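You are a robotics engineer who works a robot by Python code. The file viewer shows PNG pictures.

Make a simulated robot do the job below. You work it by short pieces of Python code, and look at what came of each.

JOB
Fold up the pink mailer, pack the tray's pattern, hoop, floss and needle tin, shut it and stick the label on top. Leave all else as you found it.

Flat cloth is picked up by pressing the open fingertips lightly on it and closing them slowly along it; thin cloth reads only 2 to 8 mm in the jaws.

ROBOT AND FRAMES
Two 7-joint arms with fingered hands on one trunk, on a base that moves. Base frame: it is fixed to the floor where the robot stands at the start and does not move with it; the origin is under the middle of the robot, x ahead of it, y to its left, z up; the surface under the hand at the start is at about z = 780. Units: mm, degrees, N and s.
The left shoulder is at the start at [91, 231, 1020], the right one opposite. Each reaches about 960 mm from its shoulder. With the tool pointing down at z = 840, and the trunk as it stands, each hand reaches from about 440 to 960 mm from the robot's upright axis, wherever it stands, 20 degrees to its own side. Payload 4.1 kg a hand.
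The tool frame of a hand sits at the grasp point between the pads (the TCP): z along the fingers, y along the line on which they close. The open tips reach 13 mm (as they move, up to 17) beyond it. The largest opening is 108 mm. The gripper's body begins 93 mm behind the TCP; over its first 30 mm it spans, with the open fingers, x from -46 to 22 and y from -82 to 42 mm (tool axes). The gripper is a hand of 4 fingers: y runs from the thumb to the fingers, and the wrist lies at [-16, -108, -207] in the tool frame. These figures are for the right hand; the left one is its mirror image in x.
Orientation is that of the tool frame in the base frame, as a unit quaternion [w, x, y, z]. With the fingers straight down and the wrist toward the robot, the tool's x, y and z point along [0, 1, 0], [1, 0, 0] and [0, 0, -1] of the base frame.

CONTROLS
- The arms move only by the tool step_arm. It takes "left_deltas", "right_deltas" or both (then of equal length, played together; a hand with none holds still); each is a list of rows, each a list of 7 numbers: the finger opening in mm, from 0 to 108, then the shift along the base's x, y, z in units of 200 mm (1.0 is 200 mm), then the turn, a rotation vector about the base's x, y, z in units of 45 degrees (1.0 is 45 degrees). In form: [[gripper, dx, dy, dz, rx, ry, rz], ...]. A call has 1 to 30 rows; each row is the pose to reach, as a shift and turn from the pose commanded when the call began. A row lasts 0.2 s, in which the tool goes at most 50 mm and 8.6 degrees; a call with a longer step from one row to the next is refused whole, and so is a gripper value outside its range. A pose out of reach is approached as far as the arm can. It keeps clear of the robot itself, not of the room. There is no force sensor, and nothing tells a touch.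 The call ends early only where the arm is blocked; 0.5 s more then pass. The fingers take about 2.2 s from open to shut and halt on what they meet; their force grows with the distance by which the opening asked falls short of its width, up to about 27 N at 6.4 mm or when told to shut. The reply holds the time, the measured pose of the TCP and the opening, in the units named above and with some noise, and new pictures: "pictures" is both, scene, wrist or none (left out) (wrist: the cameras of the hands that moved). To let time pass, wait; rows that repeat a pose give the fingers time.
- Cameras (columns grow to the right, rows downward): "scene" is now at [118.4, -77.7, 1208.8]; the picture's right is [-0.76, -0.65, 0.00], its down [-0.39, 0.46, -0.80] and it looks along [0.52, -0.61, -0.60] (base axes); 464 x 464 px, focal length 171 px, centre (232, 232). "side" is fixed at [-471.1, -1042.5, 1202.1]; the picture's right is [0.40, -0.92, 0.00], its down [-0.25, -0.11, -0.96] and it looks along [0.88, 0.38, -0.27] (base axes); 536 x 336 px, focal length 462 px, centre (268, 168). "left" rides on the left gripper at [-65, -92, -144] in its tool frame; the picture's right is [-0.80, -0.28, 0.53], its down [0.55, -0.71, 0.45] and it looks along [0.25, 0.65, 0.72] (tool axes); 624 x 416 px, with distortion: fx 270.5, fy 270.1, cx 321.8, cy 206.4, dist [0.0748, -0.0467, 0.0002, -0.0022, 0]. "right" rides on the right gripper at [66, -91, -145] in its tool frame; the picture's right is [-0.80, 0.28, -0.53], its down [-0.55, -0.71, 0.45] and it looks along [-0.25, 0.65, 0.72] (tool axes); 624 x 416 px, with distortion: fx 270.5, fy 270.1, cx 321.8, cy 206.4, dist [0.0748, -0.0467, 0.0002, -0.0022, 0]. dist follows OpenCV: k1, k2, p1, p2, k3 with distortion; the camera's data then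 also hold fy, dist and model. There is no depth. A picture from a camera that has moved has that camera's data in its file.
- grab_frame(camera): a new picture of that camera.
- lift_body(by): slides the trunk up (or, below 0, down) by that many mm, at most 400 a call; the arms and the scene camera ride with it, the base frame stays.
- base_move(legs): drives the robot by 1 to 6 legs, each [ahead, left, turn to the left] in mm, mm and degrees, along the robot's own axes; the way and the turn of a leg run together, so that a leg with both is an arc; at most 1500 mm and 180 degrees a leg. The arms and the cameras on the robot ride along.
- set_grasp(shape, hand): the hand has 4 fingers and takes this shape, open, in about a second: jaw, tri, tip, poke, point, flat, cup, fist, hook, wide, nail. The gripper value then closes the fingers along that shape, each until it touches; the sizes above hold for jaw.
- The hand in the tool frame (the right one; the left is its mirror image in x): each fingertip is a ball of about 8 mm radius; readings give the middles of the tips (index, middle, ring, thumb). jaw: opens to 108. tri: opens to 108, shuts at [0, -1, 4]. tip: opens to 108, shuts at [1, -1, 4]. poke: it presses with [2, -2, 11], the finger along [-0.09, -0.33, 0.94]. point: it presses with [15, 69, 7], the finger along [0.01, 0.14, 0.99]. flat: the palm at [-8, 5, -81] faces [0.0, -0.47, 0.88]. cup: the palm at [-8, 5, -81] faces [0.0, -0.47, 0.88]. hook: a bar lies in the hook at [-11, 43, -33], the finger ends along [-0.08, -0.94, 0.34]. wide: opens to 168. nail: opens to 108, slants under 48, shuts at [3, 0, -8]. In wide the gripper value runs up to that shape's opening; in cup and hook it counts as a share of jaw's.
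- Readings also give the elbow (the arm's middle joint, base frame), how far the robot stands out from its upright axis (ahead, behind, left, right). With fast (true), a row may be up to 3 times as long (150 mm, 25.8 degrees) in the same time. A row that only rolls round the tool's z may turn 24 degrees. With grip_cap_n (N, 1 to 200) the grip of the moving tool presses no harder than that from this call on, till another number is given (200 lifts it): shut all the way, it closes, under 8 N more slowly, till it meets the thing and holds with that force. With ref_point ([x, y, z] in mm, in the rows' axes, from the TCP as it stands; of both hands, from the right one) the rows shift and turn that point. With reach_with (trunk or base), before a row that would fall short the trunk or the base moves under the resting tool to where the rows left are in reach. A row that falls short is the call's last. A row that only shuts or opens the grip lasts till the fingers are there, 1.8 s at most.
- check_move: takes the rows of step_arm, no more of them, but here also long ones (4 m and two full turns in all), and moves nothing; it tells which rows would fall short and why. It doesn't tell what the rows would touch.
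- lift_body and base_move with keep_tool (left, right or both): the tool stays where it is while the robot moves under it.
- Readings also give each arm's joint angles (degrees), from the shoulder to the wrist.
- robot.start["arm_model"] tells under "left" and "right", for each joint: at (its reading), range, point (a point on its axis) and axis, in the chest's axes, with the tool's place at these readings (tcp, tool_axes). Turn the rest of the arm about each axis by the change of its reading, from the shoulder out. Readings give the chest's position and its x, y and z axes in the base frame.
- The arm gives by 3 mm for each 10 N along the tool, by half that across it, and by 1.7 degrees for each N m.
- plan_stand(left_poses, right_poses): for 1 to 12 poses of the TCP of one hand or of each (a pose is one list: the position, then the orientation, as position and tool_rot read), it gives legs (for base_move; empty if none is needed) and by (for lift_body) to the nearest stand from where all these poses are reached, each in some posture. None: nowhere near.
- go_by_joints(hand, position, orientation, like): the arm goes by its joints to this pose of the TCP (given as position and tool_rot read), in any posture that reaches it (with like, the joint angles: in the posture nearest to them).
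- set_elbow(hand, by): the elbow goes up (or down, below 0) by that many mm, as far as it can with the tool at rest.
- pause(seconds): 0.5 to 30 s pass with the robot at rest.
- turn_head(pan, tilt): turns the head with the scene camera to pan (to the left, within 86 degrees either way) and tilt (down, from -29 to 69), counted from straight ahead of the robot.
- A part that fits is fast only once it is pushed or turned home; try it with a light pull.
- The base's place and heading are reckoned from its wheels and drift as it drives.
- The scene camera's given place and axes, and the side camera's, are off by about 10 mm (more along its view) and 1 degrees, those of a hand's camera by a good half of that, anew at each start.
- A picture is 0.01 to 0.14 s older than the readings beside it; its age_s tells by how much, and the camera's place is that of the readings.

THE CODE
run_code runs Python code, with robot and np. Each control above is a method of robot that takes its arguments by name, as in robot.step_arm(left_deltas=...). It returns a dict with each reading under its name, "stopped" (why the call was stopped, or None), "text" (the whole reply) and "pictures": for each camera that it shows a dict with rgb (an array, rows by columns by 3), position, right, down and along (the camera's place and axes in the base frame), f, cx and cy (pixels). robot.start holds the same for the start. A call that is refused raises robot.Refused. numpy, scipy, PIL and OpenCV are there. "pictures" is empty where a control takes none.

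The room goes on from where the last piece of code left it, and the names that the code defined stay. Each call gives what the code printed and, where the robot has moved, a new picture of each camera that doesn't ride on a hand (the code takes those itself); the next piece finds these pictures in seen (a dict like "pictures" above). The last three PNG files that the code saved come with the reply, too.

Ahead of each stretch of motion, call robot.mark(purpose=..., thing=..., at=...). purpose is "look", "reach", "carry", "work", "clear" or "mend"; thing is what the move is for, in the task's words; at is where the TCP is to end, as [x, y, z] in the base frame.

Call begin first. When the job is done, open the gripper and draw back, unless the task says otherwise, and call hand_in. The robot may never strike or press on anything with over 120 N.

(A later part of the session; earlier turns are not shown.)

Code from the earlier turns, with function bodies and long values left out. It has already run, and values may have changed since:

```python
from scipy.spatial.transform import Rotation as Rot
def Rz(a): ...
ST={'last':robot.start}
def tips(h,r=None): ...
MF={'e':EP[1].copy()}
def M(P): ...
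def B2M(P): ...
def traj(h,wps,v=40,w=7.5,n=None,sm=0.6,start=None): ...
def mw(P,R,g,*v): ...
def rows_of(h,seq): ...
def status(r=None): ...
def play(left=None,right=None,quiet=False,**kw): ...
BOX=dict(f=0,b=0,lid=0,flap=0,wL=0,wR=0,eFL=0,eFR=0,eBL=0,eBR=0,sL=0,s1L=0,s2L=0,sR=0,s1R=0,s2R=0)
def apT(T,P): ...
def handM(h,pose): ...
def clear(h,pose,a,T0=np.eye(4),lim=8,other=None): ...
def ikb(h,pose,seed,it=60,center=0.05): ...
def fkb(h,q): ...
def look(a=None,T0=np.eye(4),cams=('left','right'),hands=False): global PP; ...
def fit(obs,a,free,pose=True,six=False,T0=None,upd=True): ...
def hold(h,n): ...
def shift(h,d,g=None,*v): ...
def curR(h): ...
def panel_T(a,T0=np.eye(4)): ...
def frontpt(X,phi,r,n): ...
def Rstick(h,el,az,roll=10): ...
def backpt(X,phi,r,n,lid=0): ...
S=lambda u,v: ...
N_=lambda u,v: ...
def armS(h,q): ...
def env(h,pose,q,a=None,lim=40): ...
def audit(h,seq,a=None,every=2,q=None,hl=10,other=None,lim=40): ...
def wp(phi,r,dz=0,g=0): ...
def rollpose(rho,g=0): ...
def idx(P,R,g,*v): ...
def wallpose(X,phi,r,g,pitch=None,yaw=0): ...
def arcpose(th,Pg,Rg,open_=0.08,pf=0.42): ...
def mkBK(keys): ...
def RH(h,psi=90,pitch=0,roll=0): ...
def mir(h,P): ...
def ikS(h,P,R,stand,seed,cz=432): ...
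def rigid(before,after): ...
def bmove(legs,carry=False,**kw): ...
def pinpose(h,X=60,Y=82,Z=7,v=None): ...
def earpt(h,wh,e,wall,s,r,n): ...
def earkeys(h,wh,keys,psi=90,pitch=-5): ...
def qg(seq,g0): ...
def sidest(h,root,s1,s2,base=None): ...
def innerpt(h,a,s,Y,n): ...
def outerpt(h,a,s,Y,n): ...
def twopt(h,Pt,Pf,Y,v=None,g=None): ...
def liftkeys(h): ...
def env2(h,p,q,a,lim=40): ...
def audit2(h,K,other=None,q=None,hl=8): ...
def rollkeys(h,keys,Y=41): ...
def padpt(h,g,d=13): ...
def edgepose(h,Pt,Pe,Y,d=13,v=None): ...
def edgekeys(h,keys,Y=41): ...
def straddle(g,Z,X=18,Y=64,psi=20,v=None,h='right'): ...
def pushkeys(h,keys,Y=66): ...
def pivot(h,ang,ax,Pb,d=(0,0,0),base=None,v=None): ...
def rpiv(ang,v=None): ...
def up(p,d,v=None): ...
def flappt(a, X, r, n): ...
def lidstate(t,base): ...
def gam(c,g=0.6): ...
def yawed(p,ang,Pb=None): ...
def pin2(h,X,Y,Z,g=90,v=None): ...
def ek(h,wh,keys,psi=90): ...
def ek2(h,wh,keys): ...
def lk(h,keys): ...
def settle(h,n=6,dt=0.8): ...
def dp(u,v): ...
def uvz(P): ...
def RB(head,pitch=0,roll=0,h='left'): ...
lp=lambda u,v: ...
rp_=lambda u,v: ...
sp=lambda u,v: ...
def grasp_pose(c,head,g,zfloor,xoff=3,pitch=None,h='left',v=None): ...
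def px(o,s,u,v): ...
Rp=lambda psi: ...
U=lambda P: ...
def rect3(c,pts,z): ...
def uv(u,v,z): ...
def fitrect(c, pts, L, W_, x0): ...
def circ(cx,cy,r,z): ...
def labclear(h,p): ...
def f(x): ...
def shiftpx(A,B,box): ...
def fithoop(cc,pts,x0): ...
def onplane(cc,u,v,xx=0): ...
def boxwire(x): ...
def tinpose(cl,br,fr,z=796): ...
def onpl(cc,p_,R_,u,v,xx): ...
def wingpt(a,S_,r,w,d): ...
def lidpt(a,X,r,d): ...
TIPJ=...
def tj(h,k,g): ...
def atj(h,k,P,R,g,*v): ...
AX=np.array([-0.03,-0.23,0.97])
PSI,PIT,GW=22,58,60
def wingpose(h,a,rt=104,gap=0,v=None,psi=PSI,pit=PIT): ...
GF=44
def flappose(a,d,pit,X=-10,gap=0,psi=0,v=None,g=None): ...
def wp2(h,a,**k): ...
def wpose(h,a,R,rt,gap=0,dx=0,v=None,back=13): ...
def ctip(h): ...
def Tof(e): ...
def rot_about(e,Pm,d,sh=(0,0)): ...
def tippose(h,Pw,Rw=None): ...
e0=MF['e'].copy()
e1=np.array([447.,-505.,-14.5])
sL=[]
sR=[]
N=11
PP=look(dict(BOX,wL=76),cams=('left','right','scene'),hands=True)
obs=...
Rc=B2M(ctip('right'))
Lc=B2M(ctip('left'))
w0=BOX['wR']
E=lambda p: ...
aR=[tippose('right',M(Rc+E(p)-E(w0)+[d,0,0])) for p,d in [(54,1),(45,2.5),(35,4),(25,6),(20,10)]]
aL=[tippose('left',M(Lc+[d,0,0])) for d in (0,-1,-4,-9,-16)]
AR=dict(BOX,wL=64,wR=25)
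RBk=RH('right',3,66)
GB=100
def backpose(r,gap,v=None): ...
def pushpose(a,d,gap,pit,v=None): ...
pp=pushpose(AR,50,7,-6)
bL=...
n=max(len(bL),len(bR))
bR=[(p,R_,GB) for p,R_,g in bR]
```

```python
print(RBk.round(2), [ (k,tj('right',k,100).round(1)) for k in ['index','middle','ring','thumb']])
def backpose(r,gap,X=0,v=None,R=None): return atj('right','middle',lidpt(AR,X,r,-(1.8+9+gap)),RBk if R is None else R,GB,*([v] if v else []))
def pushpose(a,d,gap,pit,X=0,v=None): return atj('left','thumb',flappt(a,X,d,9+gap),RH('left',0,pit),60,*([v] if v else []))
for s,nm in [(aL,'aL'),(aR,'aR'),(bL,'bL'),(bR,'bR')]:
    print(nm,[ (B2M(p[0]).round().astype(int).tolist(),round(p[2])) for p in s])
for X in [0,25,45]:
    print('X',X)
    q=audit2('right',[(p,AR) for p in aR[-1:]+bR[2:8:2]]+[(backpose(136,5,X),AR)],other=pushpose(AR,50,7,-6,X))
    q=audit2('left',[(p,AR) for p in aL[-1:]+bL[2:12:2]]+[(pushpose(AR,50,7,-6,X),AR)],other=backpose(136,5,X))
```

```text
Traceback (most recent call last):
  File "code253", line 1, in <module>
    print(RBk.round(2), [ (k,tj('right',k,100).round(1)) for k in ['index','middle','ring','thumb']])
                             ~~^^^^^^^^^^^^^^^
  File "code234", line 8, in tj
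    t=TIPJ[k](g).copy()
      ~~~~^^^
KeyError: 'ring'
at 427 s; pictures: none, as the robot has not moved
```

```python
print(RBk.round(2), [ (k,tj('right',k,100).round(1)) for k in TIPJ])
def backpose(r,gap,X=0,v=None,R=None): return atj('right','middle',lidpt(AR,X,r,-(1.8+9+gap)),RBk if R is None else R,GB,*([v] if v else []))
def pushpose(a,d,gap,pit,X=0,v=None): return atj('left','thumb',flappt(a,X,d,9+gap),RH('left',0,pit),60,*([v] if v else []))
for s,nm in [(aL,'aL'),(aR,'aR'),(bL,'bL'),(bR,'bR')]:
    print(nm,[ (B2M(p[0]).round().astype(int).tolist(),round(p[2])) for p in s])
for X in [0,25,45]:
    print('X',X)
    q=audit2('right',[(p,AR) for p in aR[-1:]+bR[2:8:2]]+[(backpose(136,5,X),AR)],other=pushpose(AR,50,7,-6,X))
    q=audit2('left',[(p,AR) for p in aL[-1:]+bL[2:12:2]]+[(pushpose(AR,50,7,-6,X),AR)],other=backpose(136,5,X))
```

```text
[[-1.  -0.  -0.1]
 [-0.1  0.4  0.9]
 [ 0.   0.9 -0.4]] [('index', array([ 8.8, 58. ,  4. ])), ('middle', array([-10.,  58.,   4.])), ('thumb', array([ -7.5, -58. ,   2.5]))]
aL [([-128, 145, 137], 60), ([-129, 145, 137], 60), ([-132, 145, 137], 60), ([-137, 145, 137], 60), ([-144, 145, 137], 60)]
aR [([160, 95, 134], 60), ([169, 102, 134], 60), ([177, 110, 133], 60), ([184, 119, 133], 60), ([190, 124, 132], 60)]
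bL [([-147, 149, 145], 60), ([-151, 155, 158], 60), ([-157, 163, 175], 60), ([-161, 171, 191], 60), ([-161, 179, 207], 60), ([-156, 188, 222], 60), ([-150, 197, 236], 60), ([-142, 205, 250], 60), ([-125, 212, 260], 60), ([-96, 217, 263], 60), ([-63, 221, 264], 60), ([-33, 224, 264], 60), ([-13, 222, 264], 60), ([-2, 219, 263], 60), ([4, 217, 263], 60)]
bR [([192, 115, 134], 100), ([195, 101, 138], 100), ([196, 84, 143], 100), ([187, 70, 146], 100), ([169, 61, 148], 100), ([148, 54, 150], 100), ([125, 53, 151], 100), ([99, 59, 152], 100), ([71, 68, 154], 100), ([44, 76, 155], 100), ([20, 85, 156], 100), ([5, 95, 157], 100), ([-2, 105, 157], 100), ([-6, 113, 157], 100), ([-9, 118, 157], 100)]
X 0
[190. 124. 132.] 60 [14, 15, -15, 99, 19, -12, 0]  {} {'wR/index': 7.5}
[196.  84. 143.] 100 [8, 13, -13, 107, 14, -15, 1]  {} {}
[169.  61. 148.] 100 [5, 4, -13, 110, 5, -15, 1]  {} {}
[125.  53. 151.] 100 [3, -7, -14, 108, -8, -13, 1]  {} {}
[ -9. 118. 157.] 100 [15, -21, 3, 89, -12, 2, -27] ERR 252 {} {'lid/index': 6.7, 'lid/middle': 5.5, 'flap/middle': 7.2}
[-144.  145.  137.] 60 [47, 51, -74, 79, -78, -36, 152]  {} {'wL/index': 7.2}
[-157.  163.  175.] 60 [52, 54, -73, 91, -31, -31, 111]  {} {}
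[-161.  179.  207.] 60 [67, 56, -84, 96, 5, -38, 93]  {} {}
[-150.  197.  236.] 60 [81, 53, -90, 93, 37, -44, 78]  {} {}
[-125.  212.  260.] 60 [89, 45, -89, 82, 62, -52, 64]  {} {}
[-63. 221. 264.] 60 [92, 34, -86, 69, 70, -61, 60]  {} {}
[  4. 217. 263.] 60 [93, 23, -83, 58, 73, -66, 59]  {} {'flap/thumb': 7.2}
X 25
[190. 124. 132.] 60 [14, 15, -15, 99, 19, -12, 0]  {} {'wR/index': 7.5}
[196.  84. 143.] 100 [8, 13, -13, 107, 14, -15, 1]  {} {}
[169.  61. 148.] 100 [5, 4, -13, 110, 5, -15, 1]  {} {}
[125.  53. 151.] 100 [3, -7, -14, 108, -8, -13, 1]  {} {}
[ 16. 118. 157.] 100 [15, -21, 3, 89, -14, 1, -23] ERR 207 {} {'lid/index': 6.7, 'lid/middle': 5.5, 'flap/middle': 7.2}
[-144.  145.  137.] 60 [47, 51, -74, 79, -78, -36, 152]  {} {'wL/index': 7.2}
[-157.  163.  175.] 60 [52, 54, -73, 91, -31, -31, 111]  {} {}
[-161.  179.  207.] 60 [67, 56, -84, 96, 5, -38, 93]  {} {}
[-150.  197.  236.] 60 [81, 53, -90, 93, 37, -44, 78]  {} {}
[-125.  212.  260.] 60 [89, 45, -89, 82, 62, -52, 64]  {} {}
[-63. 221. 264.] 60 [92, 34, -86, 69, 70, -61, 60]  {} {}
[ 29. 217. 263.] 60 [94, 20, -83, 55, 73, -66, 59]  {} {'flap/thumb': 7.2}
X 45
[190. 124. 132.] 60 [14, 15, -15, 99, 19, -12, 0]  {} {'wR/index': 7.5}
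[196.  84. 143.] 100 [8, 13, -13, 107, 14, -15, 1]  {} {}
[169.  61. 148.] 100 [5, 4, -13, 110, 5, -15, 1]  {} {}
[125.  53. 151.] 100 [3, -7, -14, 108, -8, -13, 1]  {} {}
[ 36. 118. 157.] 100 [14, -21, 2, 90, -15, 1, -19] ERR 170 {} {'lid/index': 6.7, 'lid/middle': 5.5, 'flap/middle': 7.2}
[-144.  145.  137.] 60 [47, 51, -74, 79, -78, -36, 152]  {} {'wL/index': 7.2}
[-157.  163.  175.] 60 [52, 54, -73, 91, -31, -31, 111]  {} {}
[-161.  179.  207.] 60 [67, 56, -84, 96, 5, -38, 93]  {} {}
[-150.  197.  236.] 60 [81, 53, -90, 93, 37, -44, 78]  {} {}
[-125.  212.  260.] 60 [89, 45, -89, 82, 62, -52, 64]  {} {}
[-63. 221. 264.] 60 [92, 34, -86, 69, 70, -61, 60]  {} {}
[ 49. 217. 263.] 60 [95, 16, -83, 51, 74, -67, 58]  {} {'flap/thumb': 7.2}
at 427 s; pictures: none, as the robot has not moved
```

```python
for X in [0,30,45]:
    for seed in ([30,20,-50,90,0,0,20],[50,30,-70,90,10,-20,30],[20,0,-30,90,0,0,0]):
        q,e,Ps=ikb('right',backpose(136,5,X),np.array(seed,float),120,0.02); print(X,q.round(),round(e,1),Ps[3].round(),Ps[5].round())
r=robot.check_move(right_deltas=rows_of('right',aR+bR)); print(r['text'])
print([ (j['range']) for j in robot.start['arm_model']['right']['joints']] if 'joints' in robot.start['arm_model']['right'] else robot.start['arm_model']['right'])
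```

```text
0 [ 15. -21.   3.  90.  -4.   0. -35.] 249.3 [ 119. -431.   94.] [154. -97. 124.]
0 [ 27.   5. -39.  75. -87. -42. 102.] 0.0 [ 255. -345.  101.] [  20. -114.  142.]
0 [ 15. -21.   3.  90.  -4.   0. -36.] 249.1 [ 119. -431.   94.] [154. -97. 124.]
30 [ 14. -21.   2.  90.  -9.   0. -27.] 196.0 [ 119. -434.   93.] [ 155. -101.  127.]
30 [ 15. -21.   2.  90. -10.   0. -26.] 196.3 [ 119. -434.   93.] [ 155. -101.  127.]
30 [ 14. -21.   2.  91.  -8.   0. -28.] 196.0 [ 119. -434.   92.] [ 155. -101.  127.]
45 [ 14. -21.   2.  91. -11.   0. -23.] 169.2 [ 119. -435.   92.] [ 155. -103.  129.]
45 [ 14. -21.   2.  90. -12.   0. -22.] 169.4 [ 119. -435.   92.] [ 155. -103.  129.]
45 [ 14. -21.   2.  91. -10.  -0. -24.] 169.1 [ 119. -436.   92.] [ 155. -103.  129.]
every row is in reach
right fingertips at the last pose, as now bent (base frame): [[583.0, -522.0, 971.0], [580.0, -539.0, 971.0], [572.0, -556.0, 972.0], [549.0, -527.0, 902.0]]
{'at': [22.74, 147.03, -55.66, 117.92, -14.57, 24.41, 137.41], 'range': [[-66.0, 170.0], [-23.0, 147.0], [-147.0, 147.0], [2.0, 144.0], [-164.0, 164.0], [-115.0, 115.0], [-172.0, 172.0]], 'point': [[66.8, -163.5, 0.9], [75.2, -236.6, 2.7], [46.5, -300.6, 93.6], [3.6, -469.4, 299.8], [91.8, -523.7, 262.2], [305.1, -538.9, 167.8], [338.5, -539.1, 124.1]], 'axis': [[-0.001, -0.9547, 0.2976], [-0.9211, -0.115, -0.372], [-0.2502, -0.5572, 0.7918], [0.5922, 0.5588, 0.5805], [0.794, -0.2818, -0.5387], [0.5386, 0.7371, 0.4082], [0.6064, -0.0027, -0.7952]], 'slides': [False, False, False, False, False, False, False], 'tcp': [414.5, -523.4, -38.6], 'tool_axes': [[0.0006, 1.0, -0.003], [1.0, -0.0006, 0.0057], [0.0057, -0.003, -1.0]]}
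at 427 s; pictures: scene, side
```

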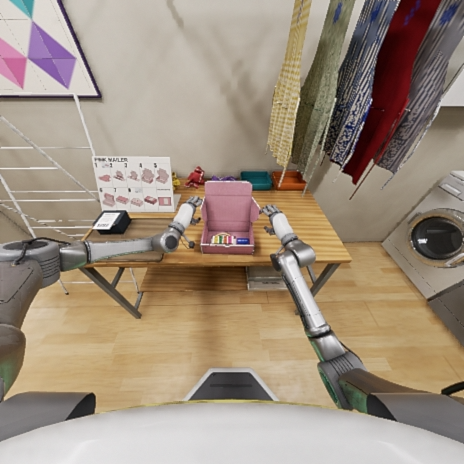

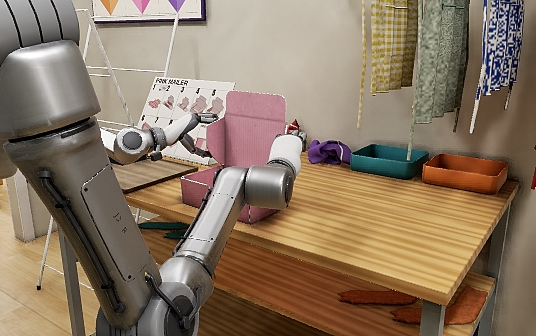

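```python
RBk=RH('right',11,66); XB=16; XT=25
def ap(a,**k): return dict(a,**k)
for gap in [5,0]:
    p=backpose(136,gap,XB); Pn,r,N=handM('right',p)
    print(gap,clear('right',p,AR,lim=12))
for fl,r_ in [(4,136),(30,134),(45,132),(55,130),(60,128),(65,125)]:
    a=ap(AR,flap=fl); pR=backpose(r_,0,XB); pL=pushpose(a,50,0,-6+fl*0.1,XT)
    print(fl,'R',{str(k):v for k,v in clear('right',pR,a,lim=10,other=pL).items() if not k.startswith('lid')},'L',{str(k):v for k,v in clear('left',pL,a,lim=10).items()})
q=np.array([94,20,-83,55,73,-66,59.])
for fl,pit in [(4,-6),(30,-3),(60,0),(80,2),(95,4),(110,6),(118,8)]:
    a=ap(AR,flap=fl); pL=pushpose(a,50,0,pit,XT); q=audit2('left',[(pL,a)],q=q,hl=14)
for seed in ([30,20,-50,90,-60,-30,60],[20,0,-30,80,-60,-20,60],[15,-10,-20,85,-50,-20,50]):
    q,e,Ps=ikb('right',backpose(136,5,XB),np.array(seed,float),120,0.02); print(q.round(),round(e,1),Ps[3].round(),Ps[5].round())
```

```text
5 {'lid/index': 9.4, 'lid/middle': 5.5, 'lid/ring': 5.9, 'flap/index': 11.3, 'flap/middle': 7.2, 'flap/ring': 7.0}
0 {'lid/index': 4.4, 'lid/middle': 0.5, 'lid/ring': 0.9, 'flap/index': 7.0, 'flap/middle': 2.9, 'flap/ring': 2.5}
4 R {'flap/index': 7.0, 'flap/middle': 2.9, 'flap/ring': 2.5} L {'flap/thumb': 0.1}
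30 R {'flap/index': 8.2, 'flap/middle': 4.2, 'flap/ring': 3.7} L {'flap/thumb': 0.4}
45 R {'flap/index': 9.5, 'flap/middle': 5.7, 'flap/ring': 5.0} L {'flap/thumb': -0.1}
55 R {'flap/middle': 7.3, 'flap/ring': 6.5, 'OTHER/middle': 9.8, 'OTHER/ring': 9.3} L {'flap/thumb': -0.4}
60 R {'flap/middle': 8.9, 'flap/ring': 8.1, 'OTHER/middle': 8.0, 'OTHER/ring': 8.1} L {'flap/thumb': -0.5}
65 R {'OTHER/middle': 7.0, 'OTHER/ring': 7.5} L {'flap/thumb': -0.7}
[ 29. 210. 263.] 60 [93, 21, -82, 58, 71, -68, 60]  {} {'flap/thumb': 0.2}
[ 29. 187. 264.] 60 [92, 26, -82, 71, 65, -69, 69]  {} {'flap/thumb': 0.4}
[ 29. 164. 253.] 60 [90, 29, -83, 81, 58, -70, 77]  {} {'flap/thumb': -0.5}
[ 29. 153. 240.] 60 [88, 30, -83, 85, 53, -70, 81]  {} {'flap/thumb': -1.0}
[ 29. 149. 229.] 60 [86, 31, -83, 87, 49, -71, 84]  {} {'flap/thumb': -1.2}
[ 29. 148. 217.] 60 [84, 30, -83, 88, 44, -71, 85]  {} {'flap/thumb': -1.3}
[ 29. 149. 211.] 60 [82, 30, -82, 89, 40, -71, 86]  {} {'flap/thumb': -1.3}
[ 28.  14. -43.  79. -83. -37. 109.] 0.0 [ 317. -331.  114.] [  72. -109.  142.]
[ 30.  16. -47.  79. -80. -40. 110.] 0.0 [ 326. -321.  122.] [  72. -109.  142.]
[ 14. -21.  -5.  86. -21.   1.  -3.] 69.3 [ 116. -436.   93.] [ 108. -103.  133.]
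at 427 s; pictures: none, as the robot has not moved
```

```python
def reend(seq,new,k0):
    old=seq[-1]; dp=new[0]-old[0]; dR=Rot.from_matrix(new[1]@old[1].T).as_rotvec(); out=[]; n=len(seq)
    for i,(p,R,g) in enumerate(seq):
        s=np.clip((i+1-k0)/(n-k0),0,1); s=s*s*(3-2*s)
        out.append((p+s*dp,Rot.from_rotvec(s*dR).as_matrix()@R,g))
    return out
cL=reend(bL,pushpose(AR,50,7,-6,XT),6); cR=reend(bR,backpose(136,5,XB),0)
sL=list(aL)+cL; sR=list(aR)+cR
for i,(pl,pr) in enumerate(zip(sL,sR)):
    a=BOX if i<2 else AR
    print(i,B2M(pl[0]).round(),B2M(pr[0]).round(),{str(k):v for k,v in clear('left',pl,a,lim=8).items()},{str(k):v for k,v in clear('right',pr,a,lim=8,other=pl).items()})
print(robot.check_move(left_deltas=rows_of('left',sL),right_deltas=rows_of('right',sR))['text'])
print(max(np.linalg.norm(a[0]-b[0]) for s in (sL,sR) for a,b in zip(s,s[1:])),max(np.degrees(Rot.from_matrix(a[1]@b[1].T).magnitude()) for s in (sL,sR) for a,b in zip(s,s[1:])))
```

```text
0 [-128.  145.  137.] [160.  95. 134.] {'lid/index': -0.3, 'wL/index': -0.4} {'wR/index': -0.4}
1 [-129.  145.  137.] [169. 102. 134.] {'lid/index': 0.6, 'wL/index': 0.5} {}
2 [-132.  145.  137.] [177. 110. 133.] {'lid/index': 3.5, 'wL/index': -3.7} {'wR/index': -6.8}
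3 [-137.  145.  137.] [184. 119. 133.] {'wL/index': 0.9} {'wR/index': 0.3}
4 [-144.  145.  137.] [190. 124. 132.] {'wL/index': 7.2} {'wR/index': 7.5}
5 [-147.  149.  145.] [192. 115. 134.] {} {'wR/index': 6.2}
6 [-151.  155.  158.] [196. 101. 138.] {} {}
7 [-157.  163.  175.] [198.  84. 143.] {} {}
8 [-161.  171.  191.] [191.  70. 146.] {} {}
9 [-161.  179.  207.] [174.  61. 148.] {} {}
10 [-156.  188.  222.] [155.  54. 150.] {} {}
11 [-149.  197.  236.] [134.  53. 151.] {} {}
12 [-139.  205.  250.] [110.  59. 152.] {} {}
13 [-119.  212.  260.] [ 84.  67. 154.] {} {}
14 [-85. 217. 263.] [ 59.  75. 155.] {'flap/thumb': 5.7} {}
15 [-48. 221. 264.] [ 37.  84. 156.] {} {}
16 [-15. 224. 264.] [ 23.  94. 157.] {} {}
17 [  9. 222. 264.] [ 17. 104. 157.] {} {}
18 [ 23. 219. 263.] [ 13. 112. 157.] {} {}
19 [ 29. 217. 263.] [ 11. 117. 157.] {'flap/thumb': 7.2} {'lid/middle': 5.5, 'lid/ring': 5.9, 'flap/middle': 7.2, 'flap/ring': 7.0}
every row is in reach
left fingertips at the last pose, as now bent (base frame): [[682.0, -603.0, 1036.0], [688.0, -585.0, 1036.0], [692.0, -569.0, 1040.0], [613.0, -572.0, 1045.0]]
right fingertips at the last pose, as now bent (base frame): [[576.0, -538.0, 971.0], [575.0, -556.0, 971.0], [571.0, -574.0, 972.0], [544.0, -548.0, 902.0]]
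37.32782667420711 7.042679423322265
at 427 s; pictures: scene, side
```

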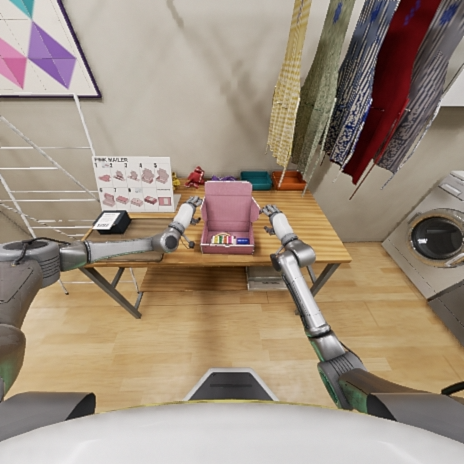

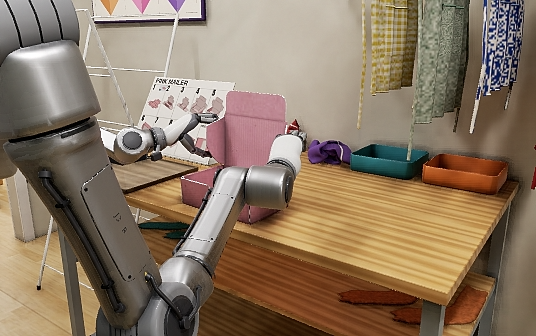

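```python
bump=lambda i,c,w: float(np.exp(-0.5*((i-c)/w)**2))
sL=[up(p,[0,6*bump(i,13.5,2)*(i<19),0]) for i,p in enumerate(sL)]
sR=[up(p,[5*bump(i,5.5,1.5)*(i>1),0,0]) for i,p in enumerate(sR)]
robot.mark(purpose='reach',thing='pink mailer front flap',at=[float(x) for x in sL[-1][0]])
play(left=sL[:12],right=sR[:12])
look(AR,cams=('left','right','side'))
```

```text
left M [-144.6  200.2  237. ] err [4.7 0.7 0.6] rot 0.4 gap 60.0 q [100, 51, -119, 92, 32, -30, 102] elb [-383. -204.  551.]
right M [135.2  52.9 152. ] err [ 1.4 -0.1  0.9] rot 0.6 gap 101.7 q [4, -2, -14, 111, 4, -15, -5] elb [ 241. -491.   52.]
at 430 s; pictures: scene, side, a.png, b.png, c.png
```

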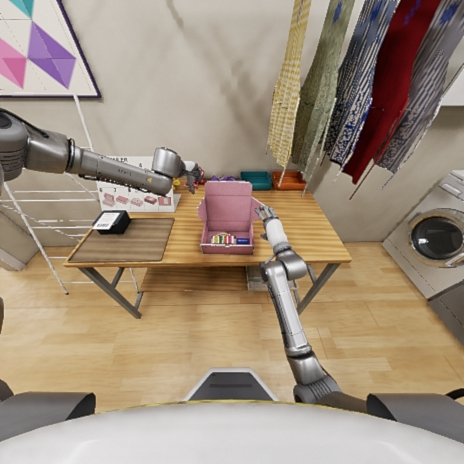

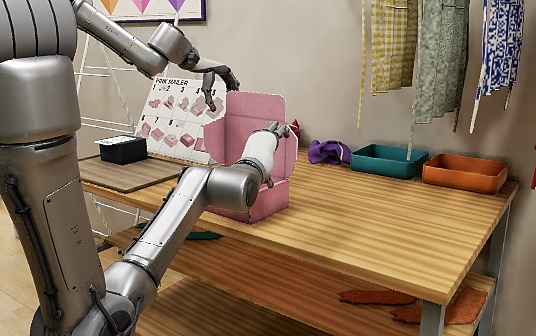

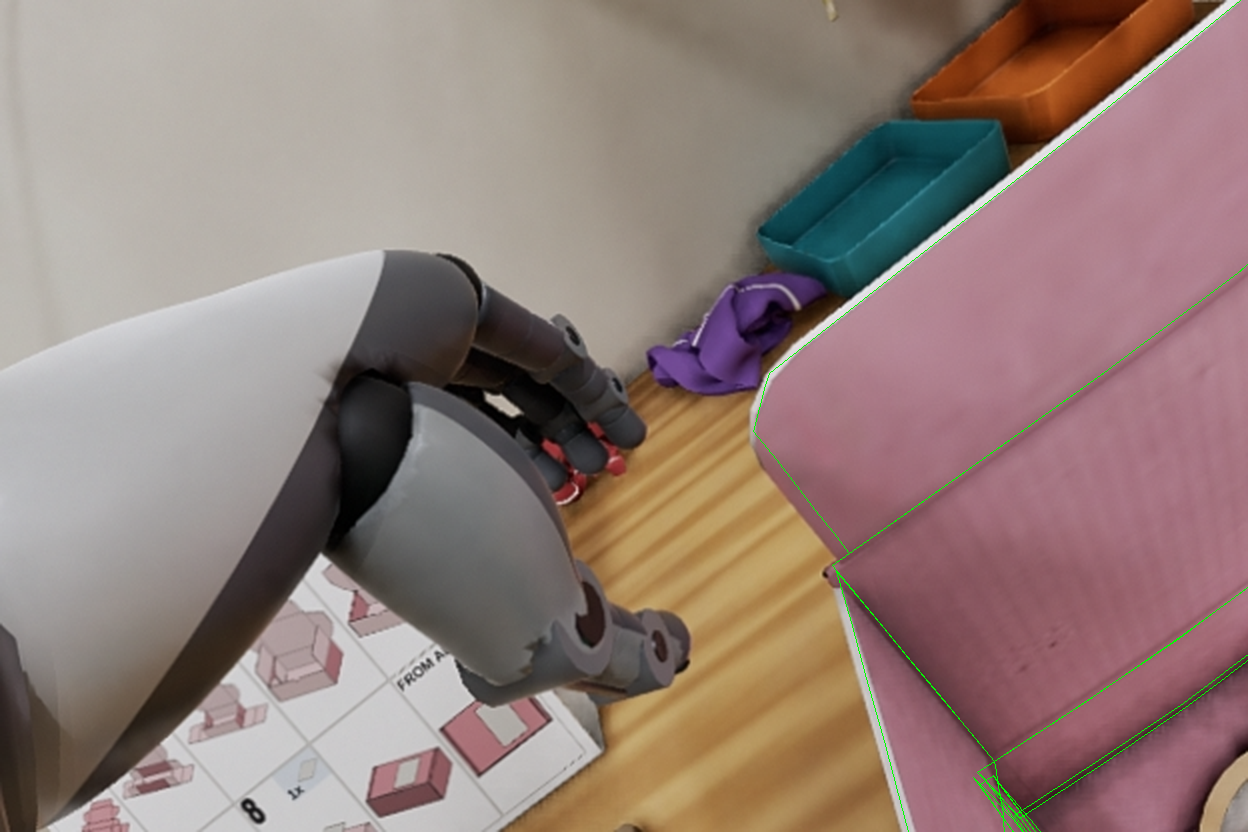

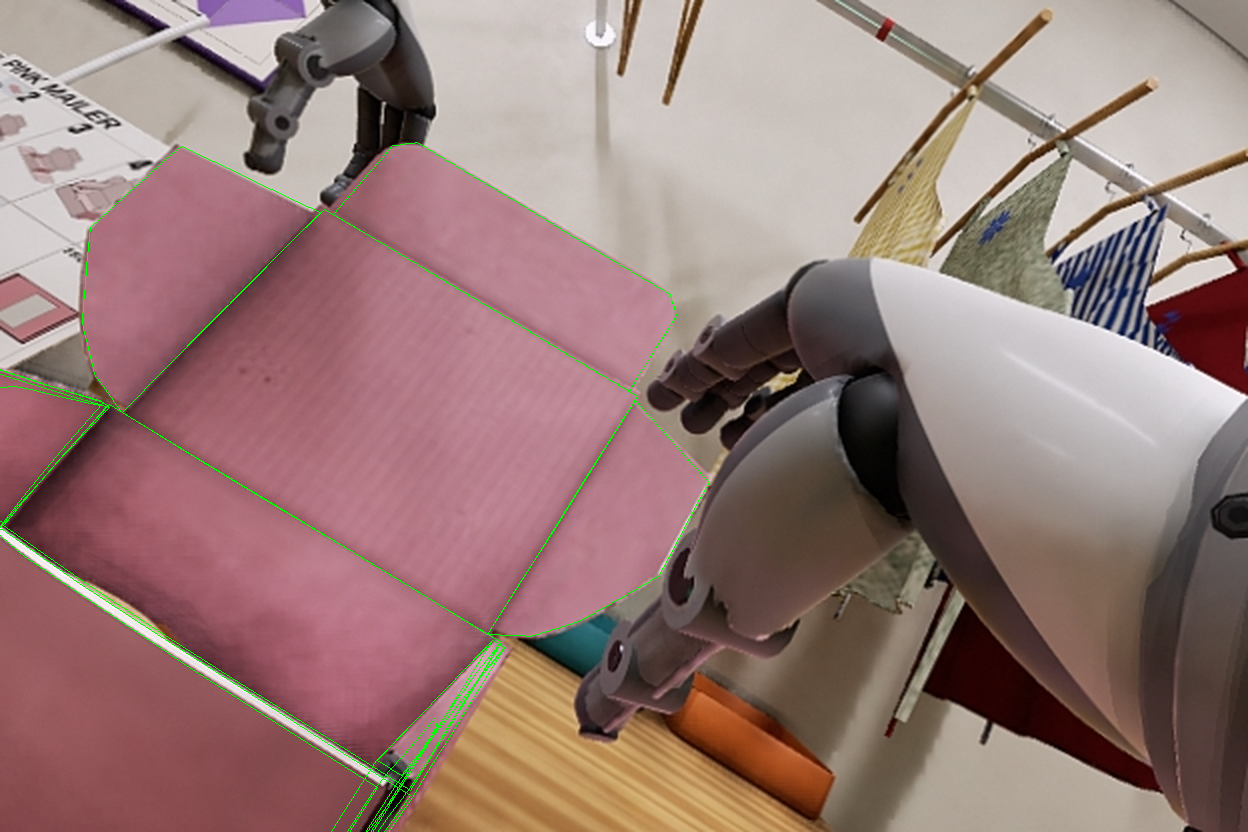

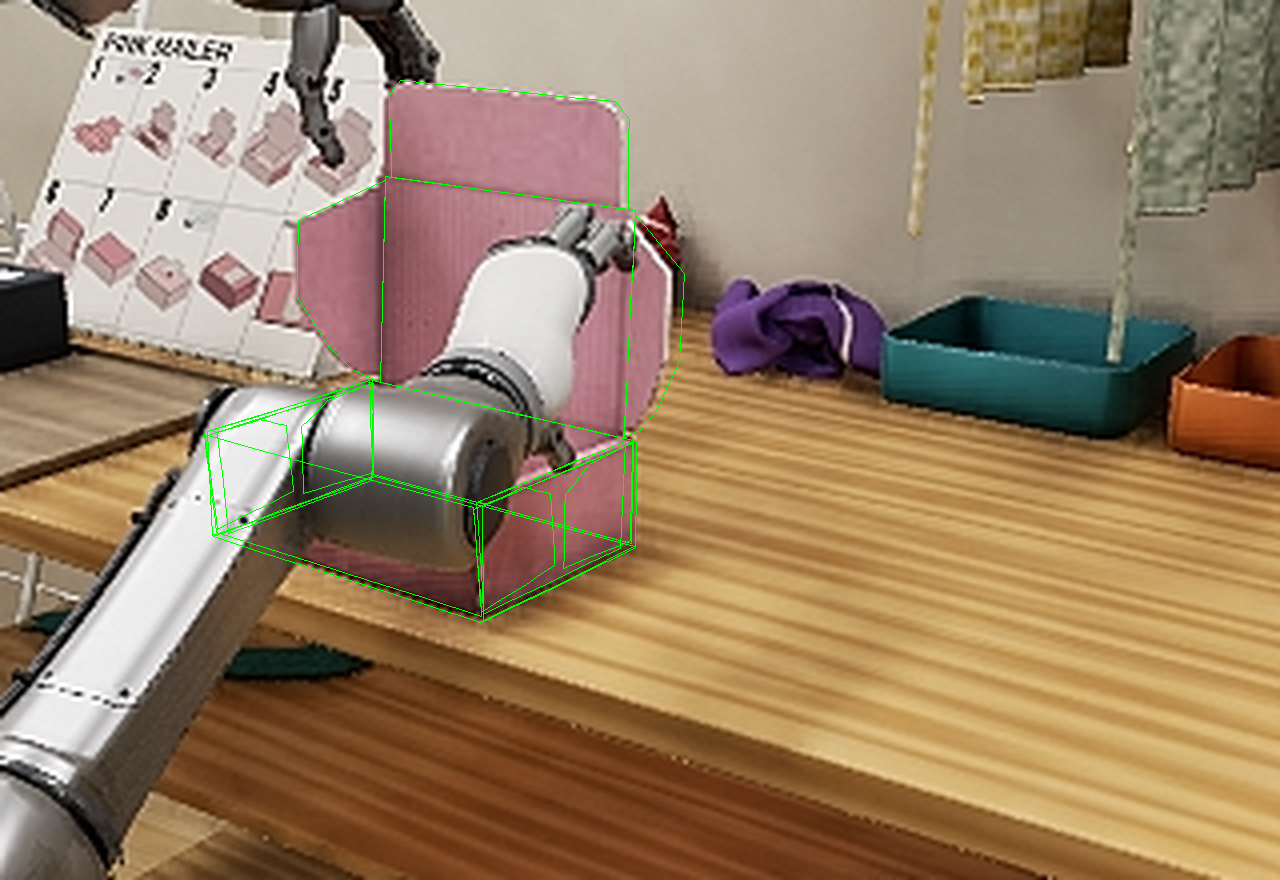

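```python
AR['wR']=32
play(left=sL[12:],right=sR[12:])
look(AR,cams=('left','right','side'),hands=True)
```

```text
left M [ 28.4 218.8 263.4] err [-0.7  2.3  0.4] rot 0.2 gap 60.0 q [108, 19, -113, 56, 100, -50, 60] elb [-163. -163.  555.]
right M [ 10.9 116.3 158.1] err [-0.5 -0.8  1.1] rot 0.3 gap 102.0 q [27, 12, -40, 80, -84, -35, 107] elb [ 308. -342.  103.]
at 434 s; pictures: scene, side, a.png, b.png, c.png
```

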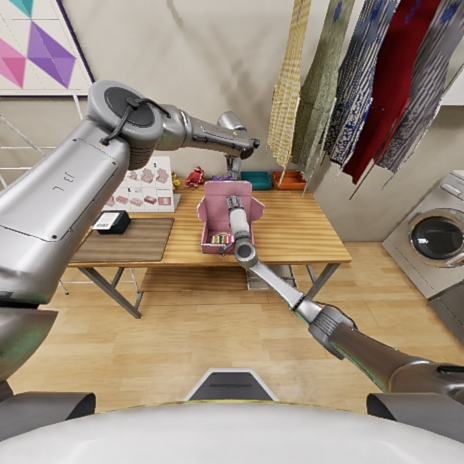

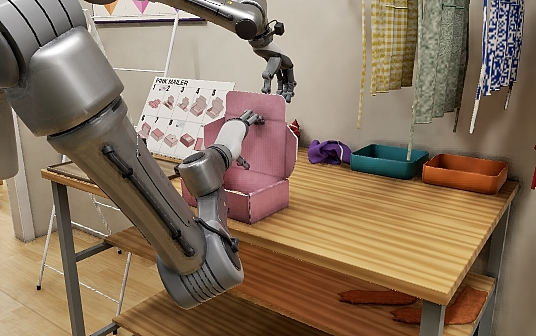

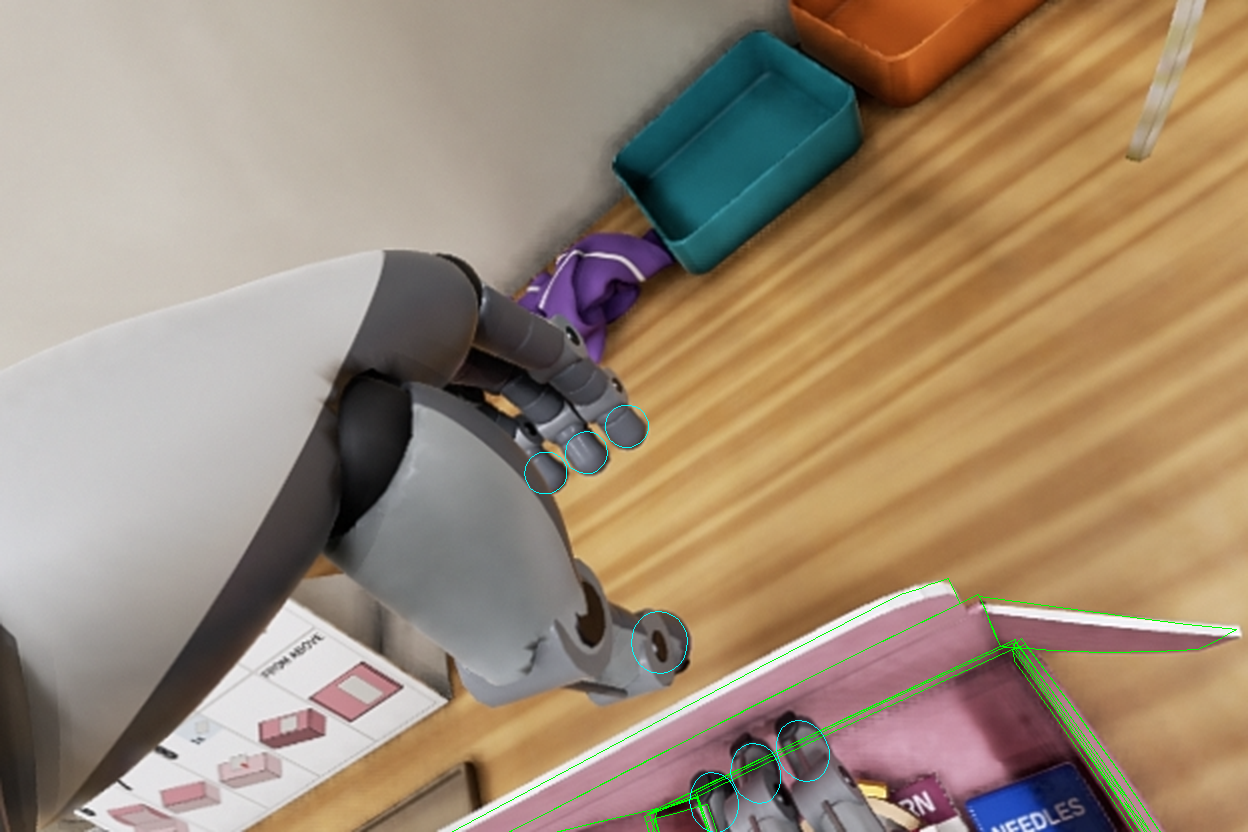

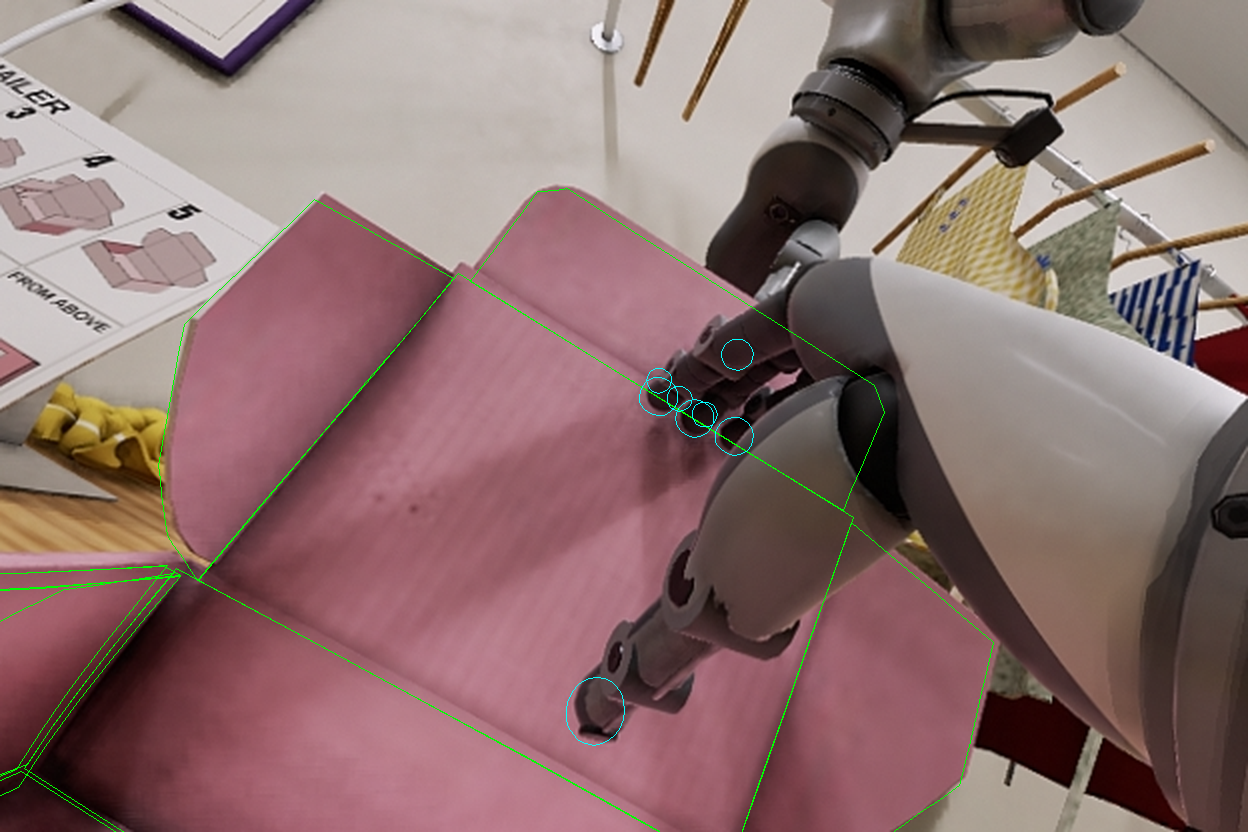

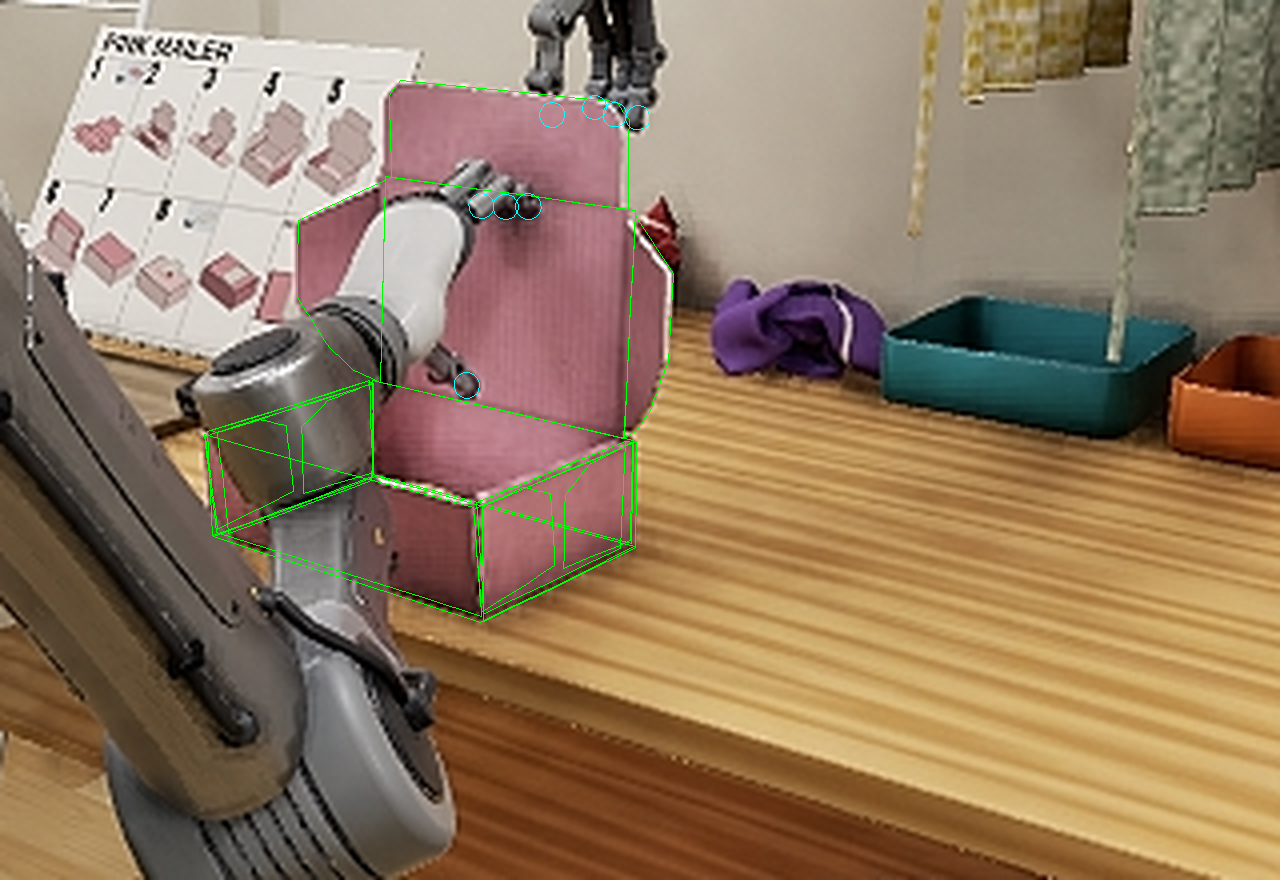

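```python
robot.mark(purpose='work',thing='pink mailer front flap',at=[float(x) for x in pushpose(ap(AR,flap=48),51,0,-1,XT)[0]])
KL=[(4,3,-6),(4,0,-6),(10,0,-6),(17,0,-5),(24,0,-4),(31,0,-3),(38,0,-2),(44,0,-1.5),(48,0,-1)]
KR=[(137,1.5),(137,0),(136.5,-1),(135.5,-1.5),(134.5,-1.5),(133.5,-1.5),(132.5,-1.5),(131.5,-1.5),(131,-1.5)]
s1=[pushpose(ap(AR,flap=f),51,g,p,XT) for f,g,p in KL]; s2=[backpose(r_,g,XB) for r_,g in KR]
play(left=s1,right=s2)
look(ap(AR,flap=44),cams=('left','right','side'))
```

```text
left M [ 28.4 171.4 260.8] err [-0.7  0.1  0.8] rot 0.5 gap 61.9 q [115, 25, -122, 80, 86, -42, 85] elb [-193. -177.  607.]
right M [ 13.6 120.7 152.8] err [ 2.2 -2.5  1.2] rot 0.5 gap 101.9 q [28, 13, -41, 78, -87, -36, 111] elb [ 306. -339.  111.]
at 437 s; pictures: scene, side, a.png, b.png, c.png
```

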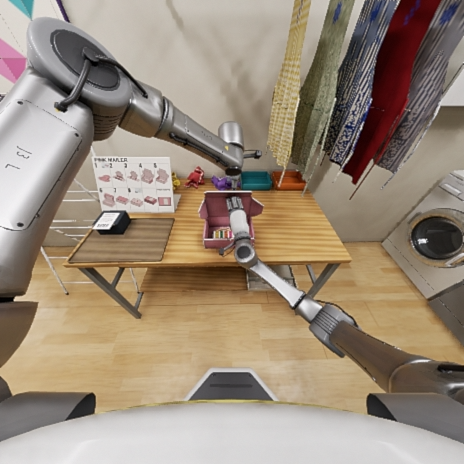

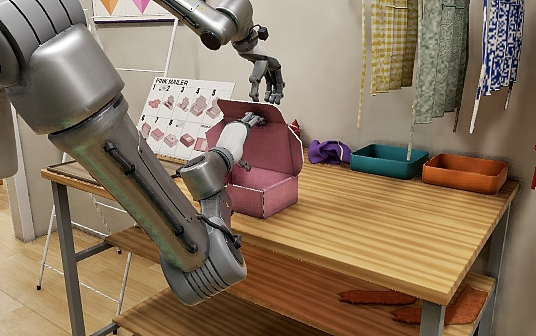

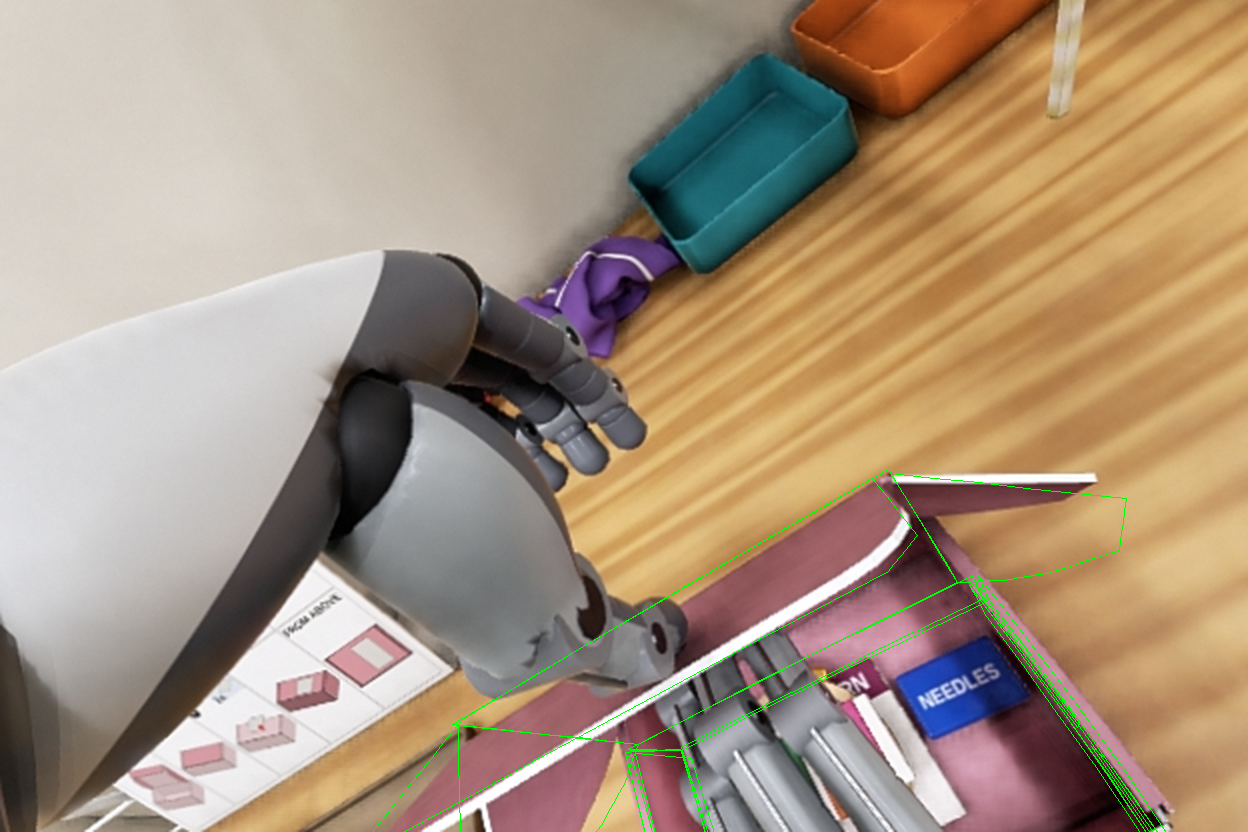

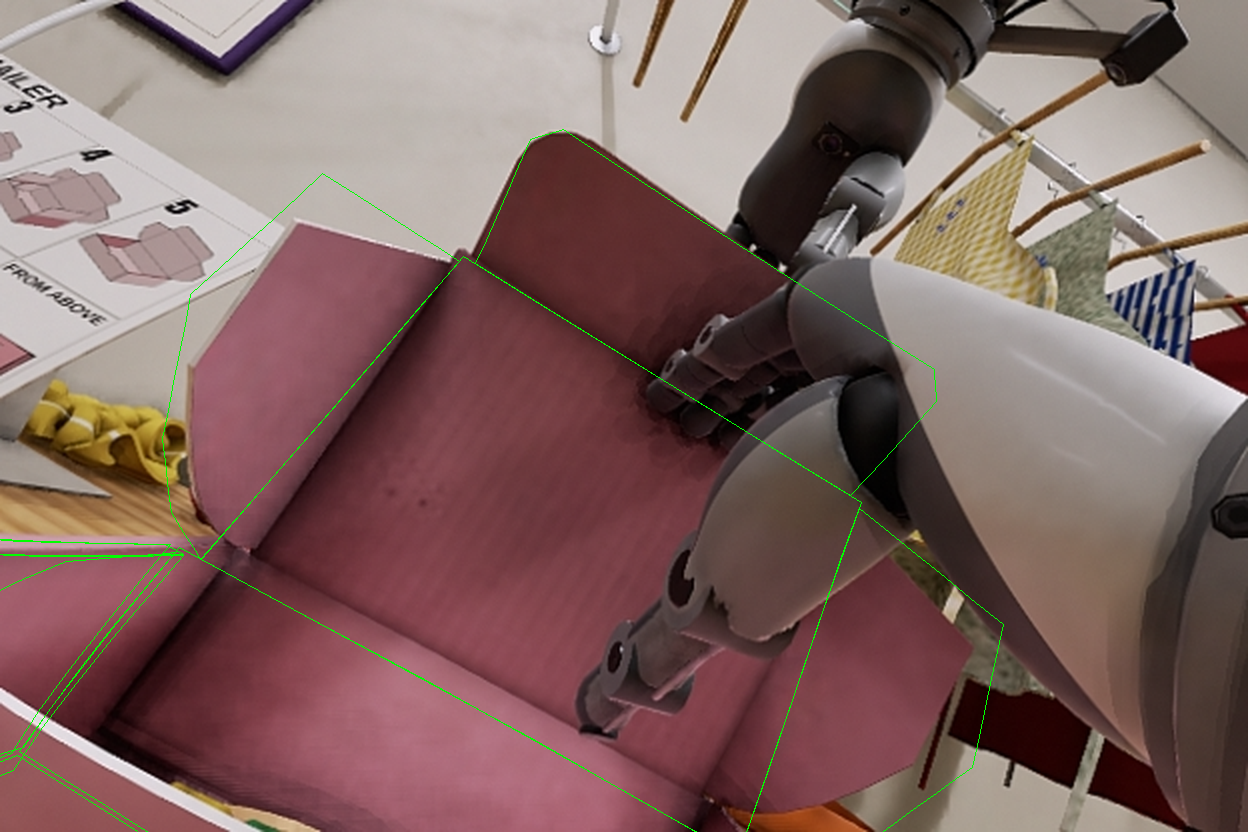

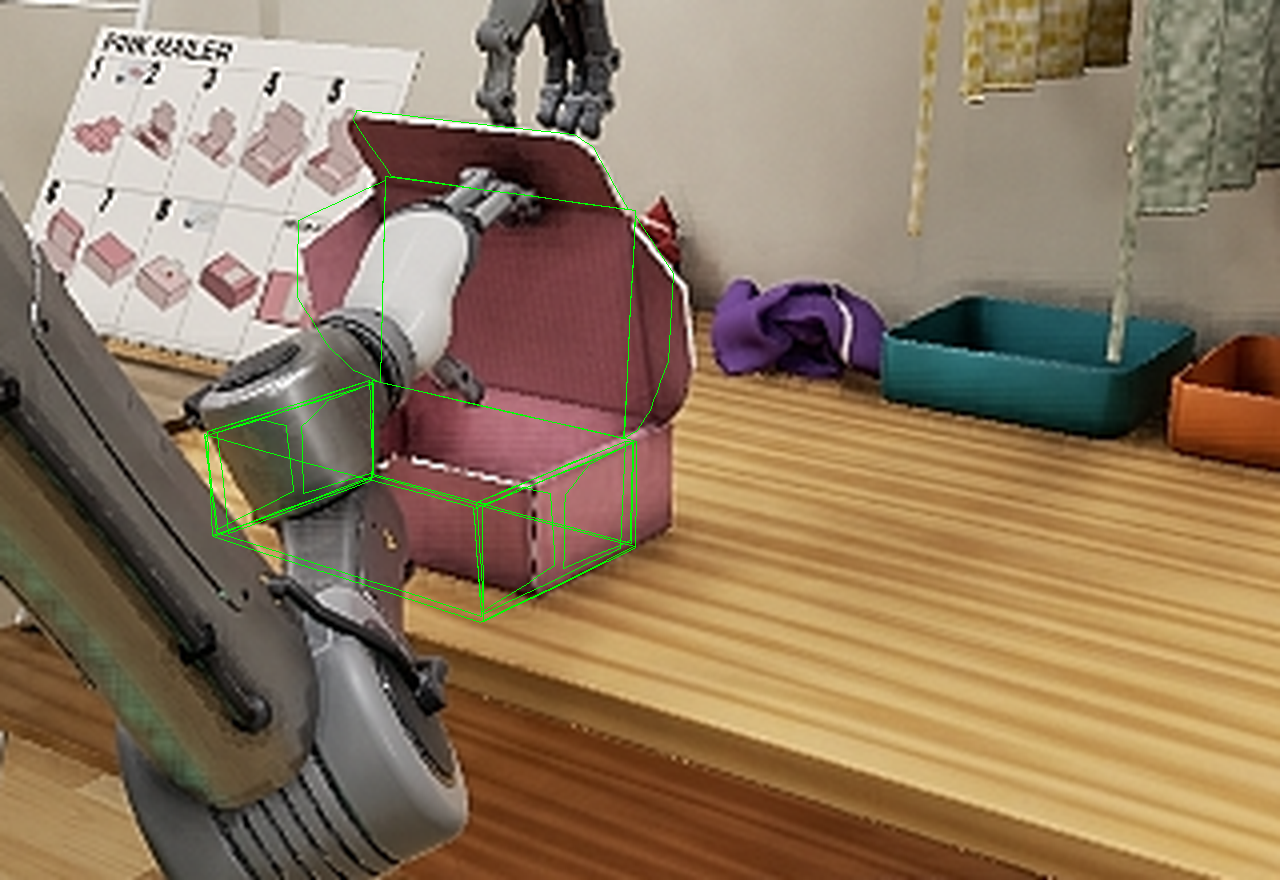

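```python
print(MF)
look(None,cams=('left','right','side'))
```

```text
{'e': array([ 446.9, -503. ,  -14.6])}
at 438 s; pictures: a.png, b.png, c.png
```

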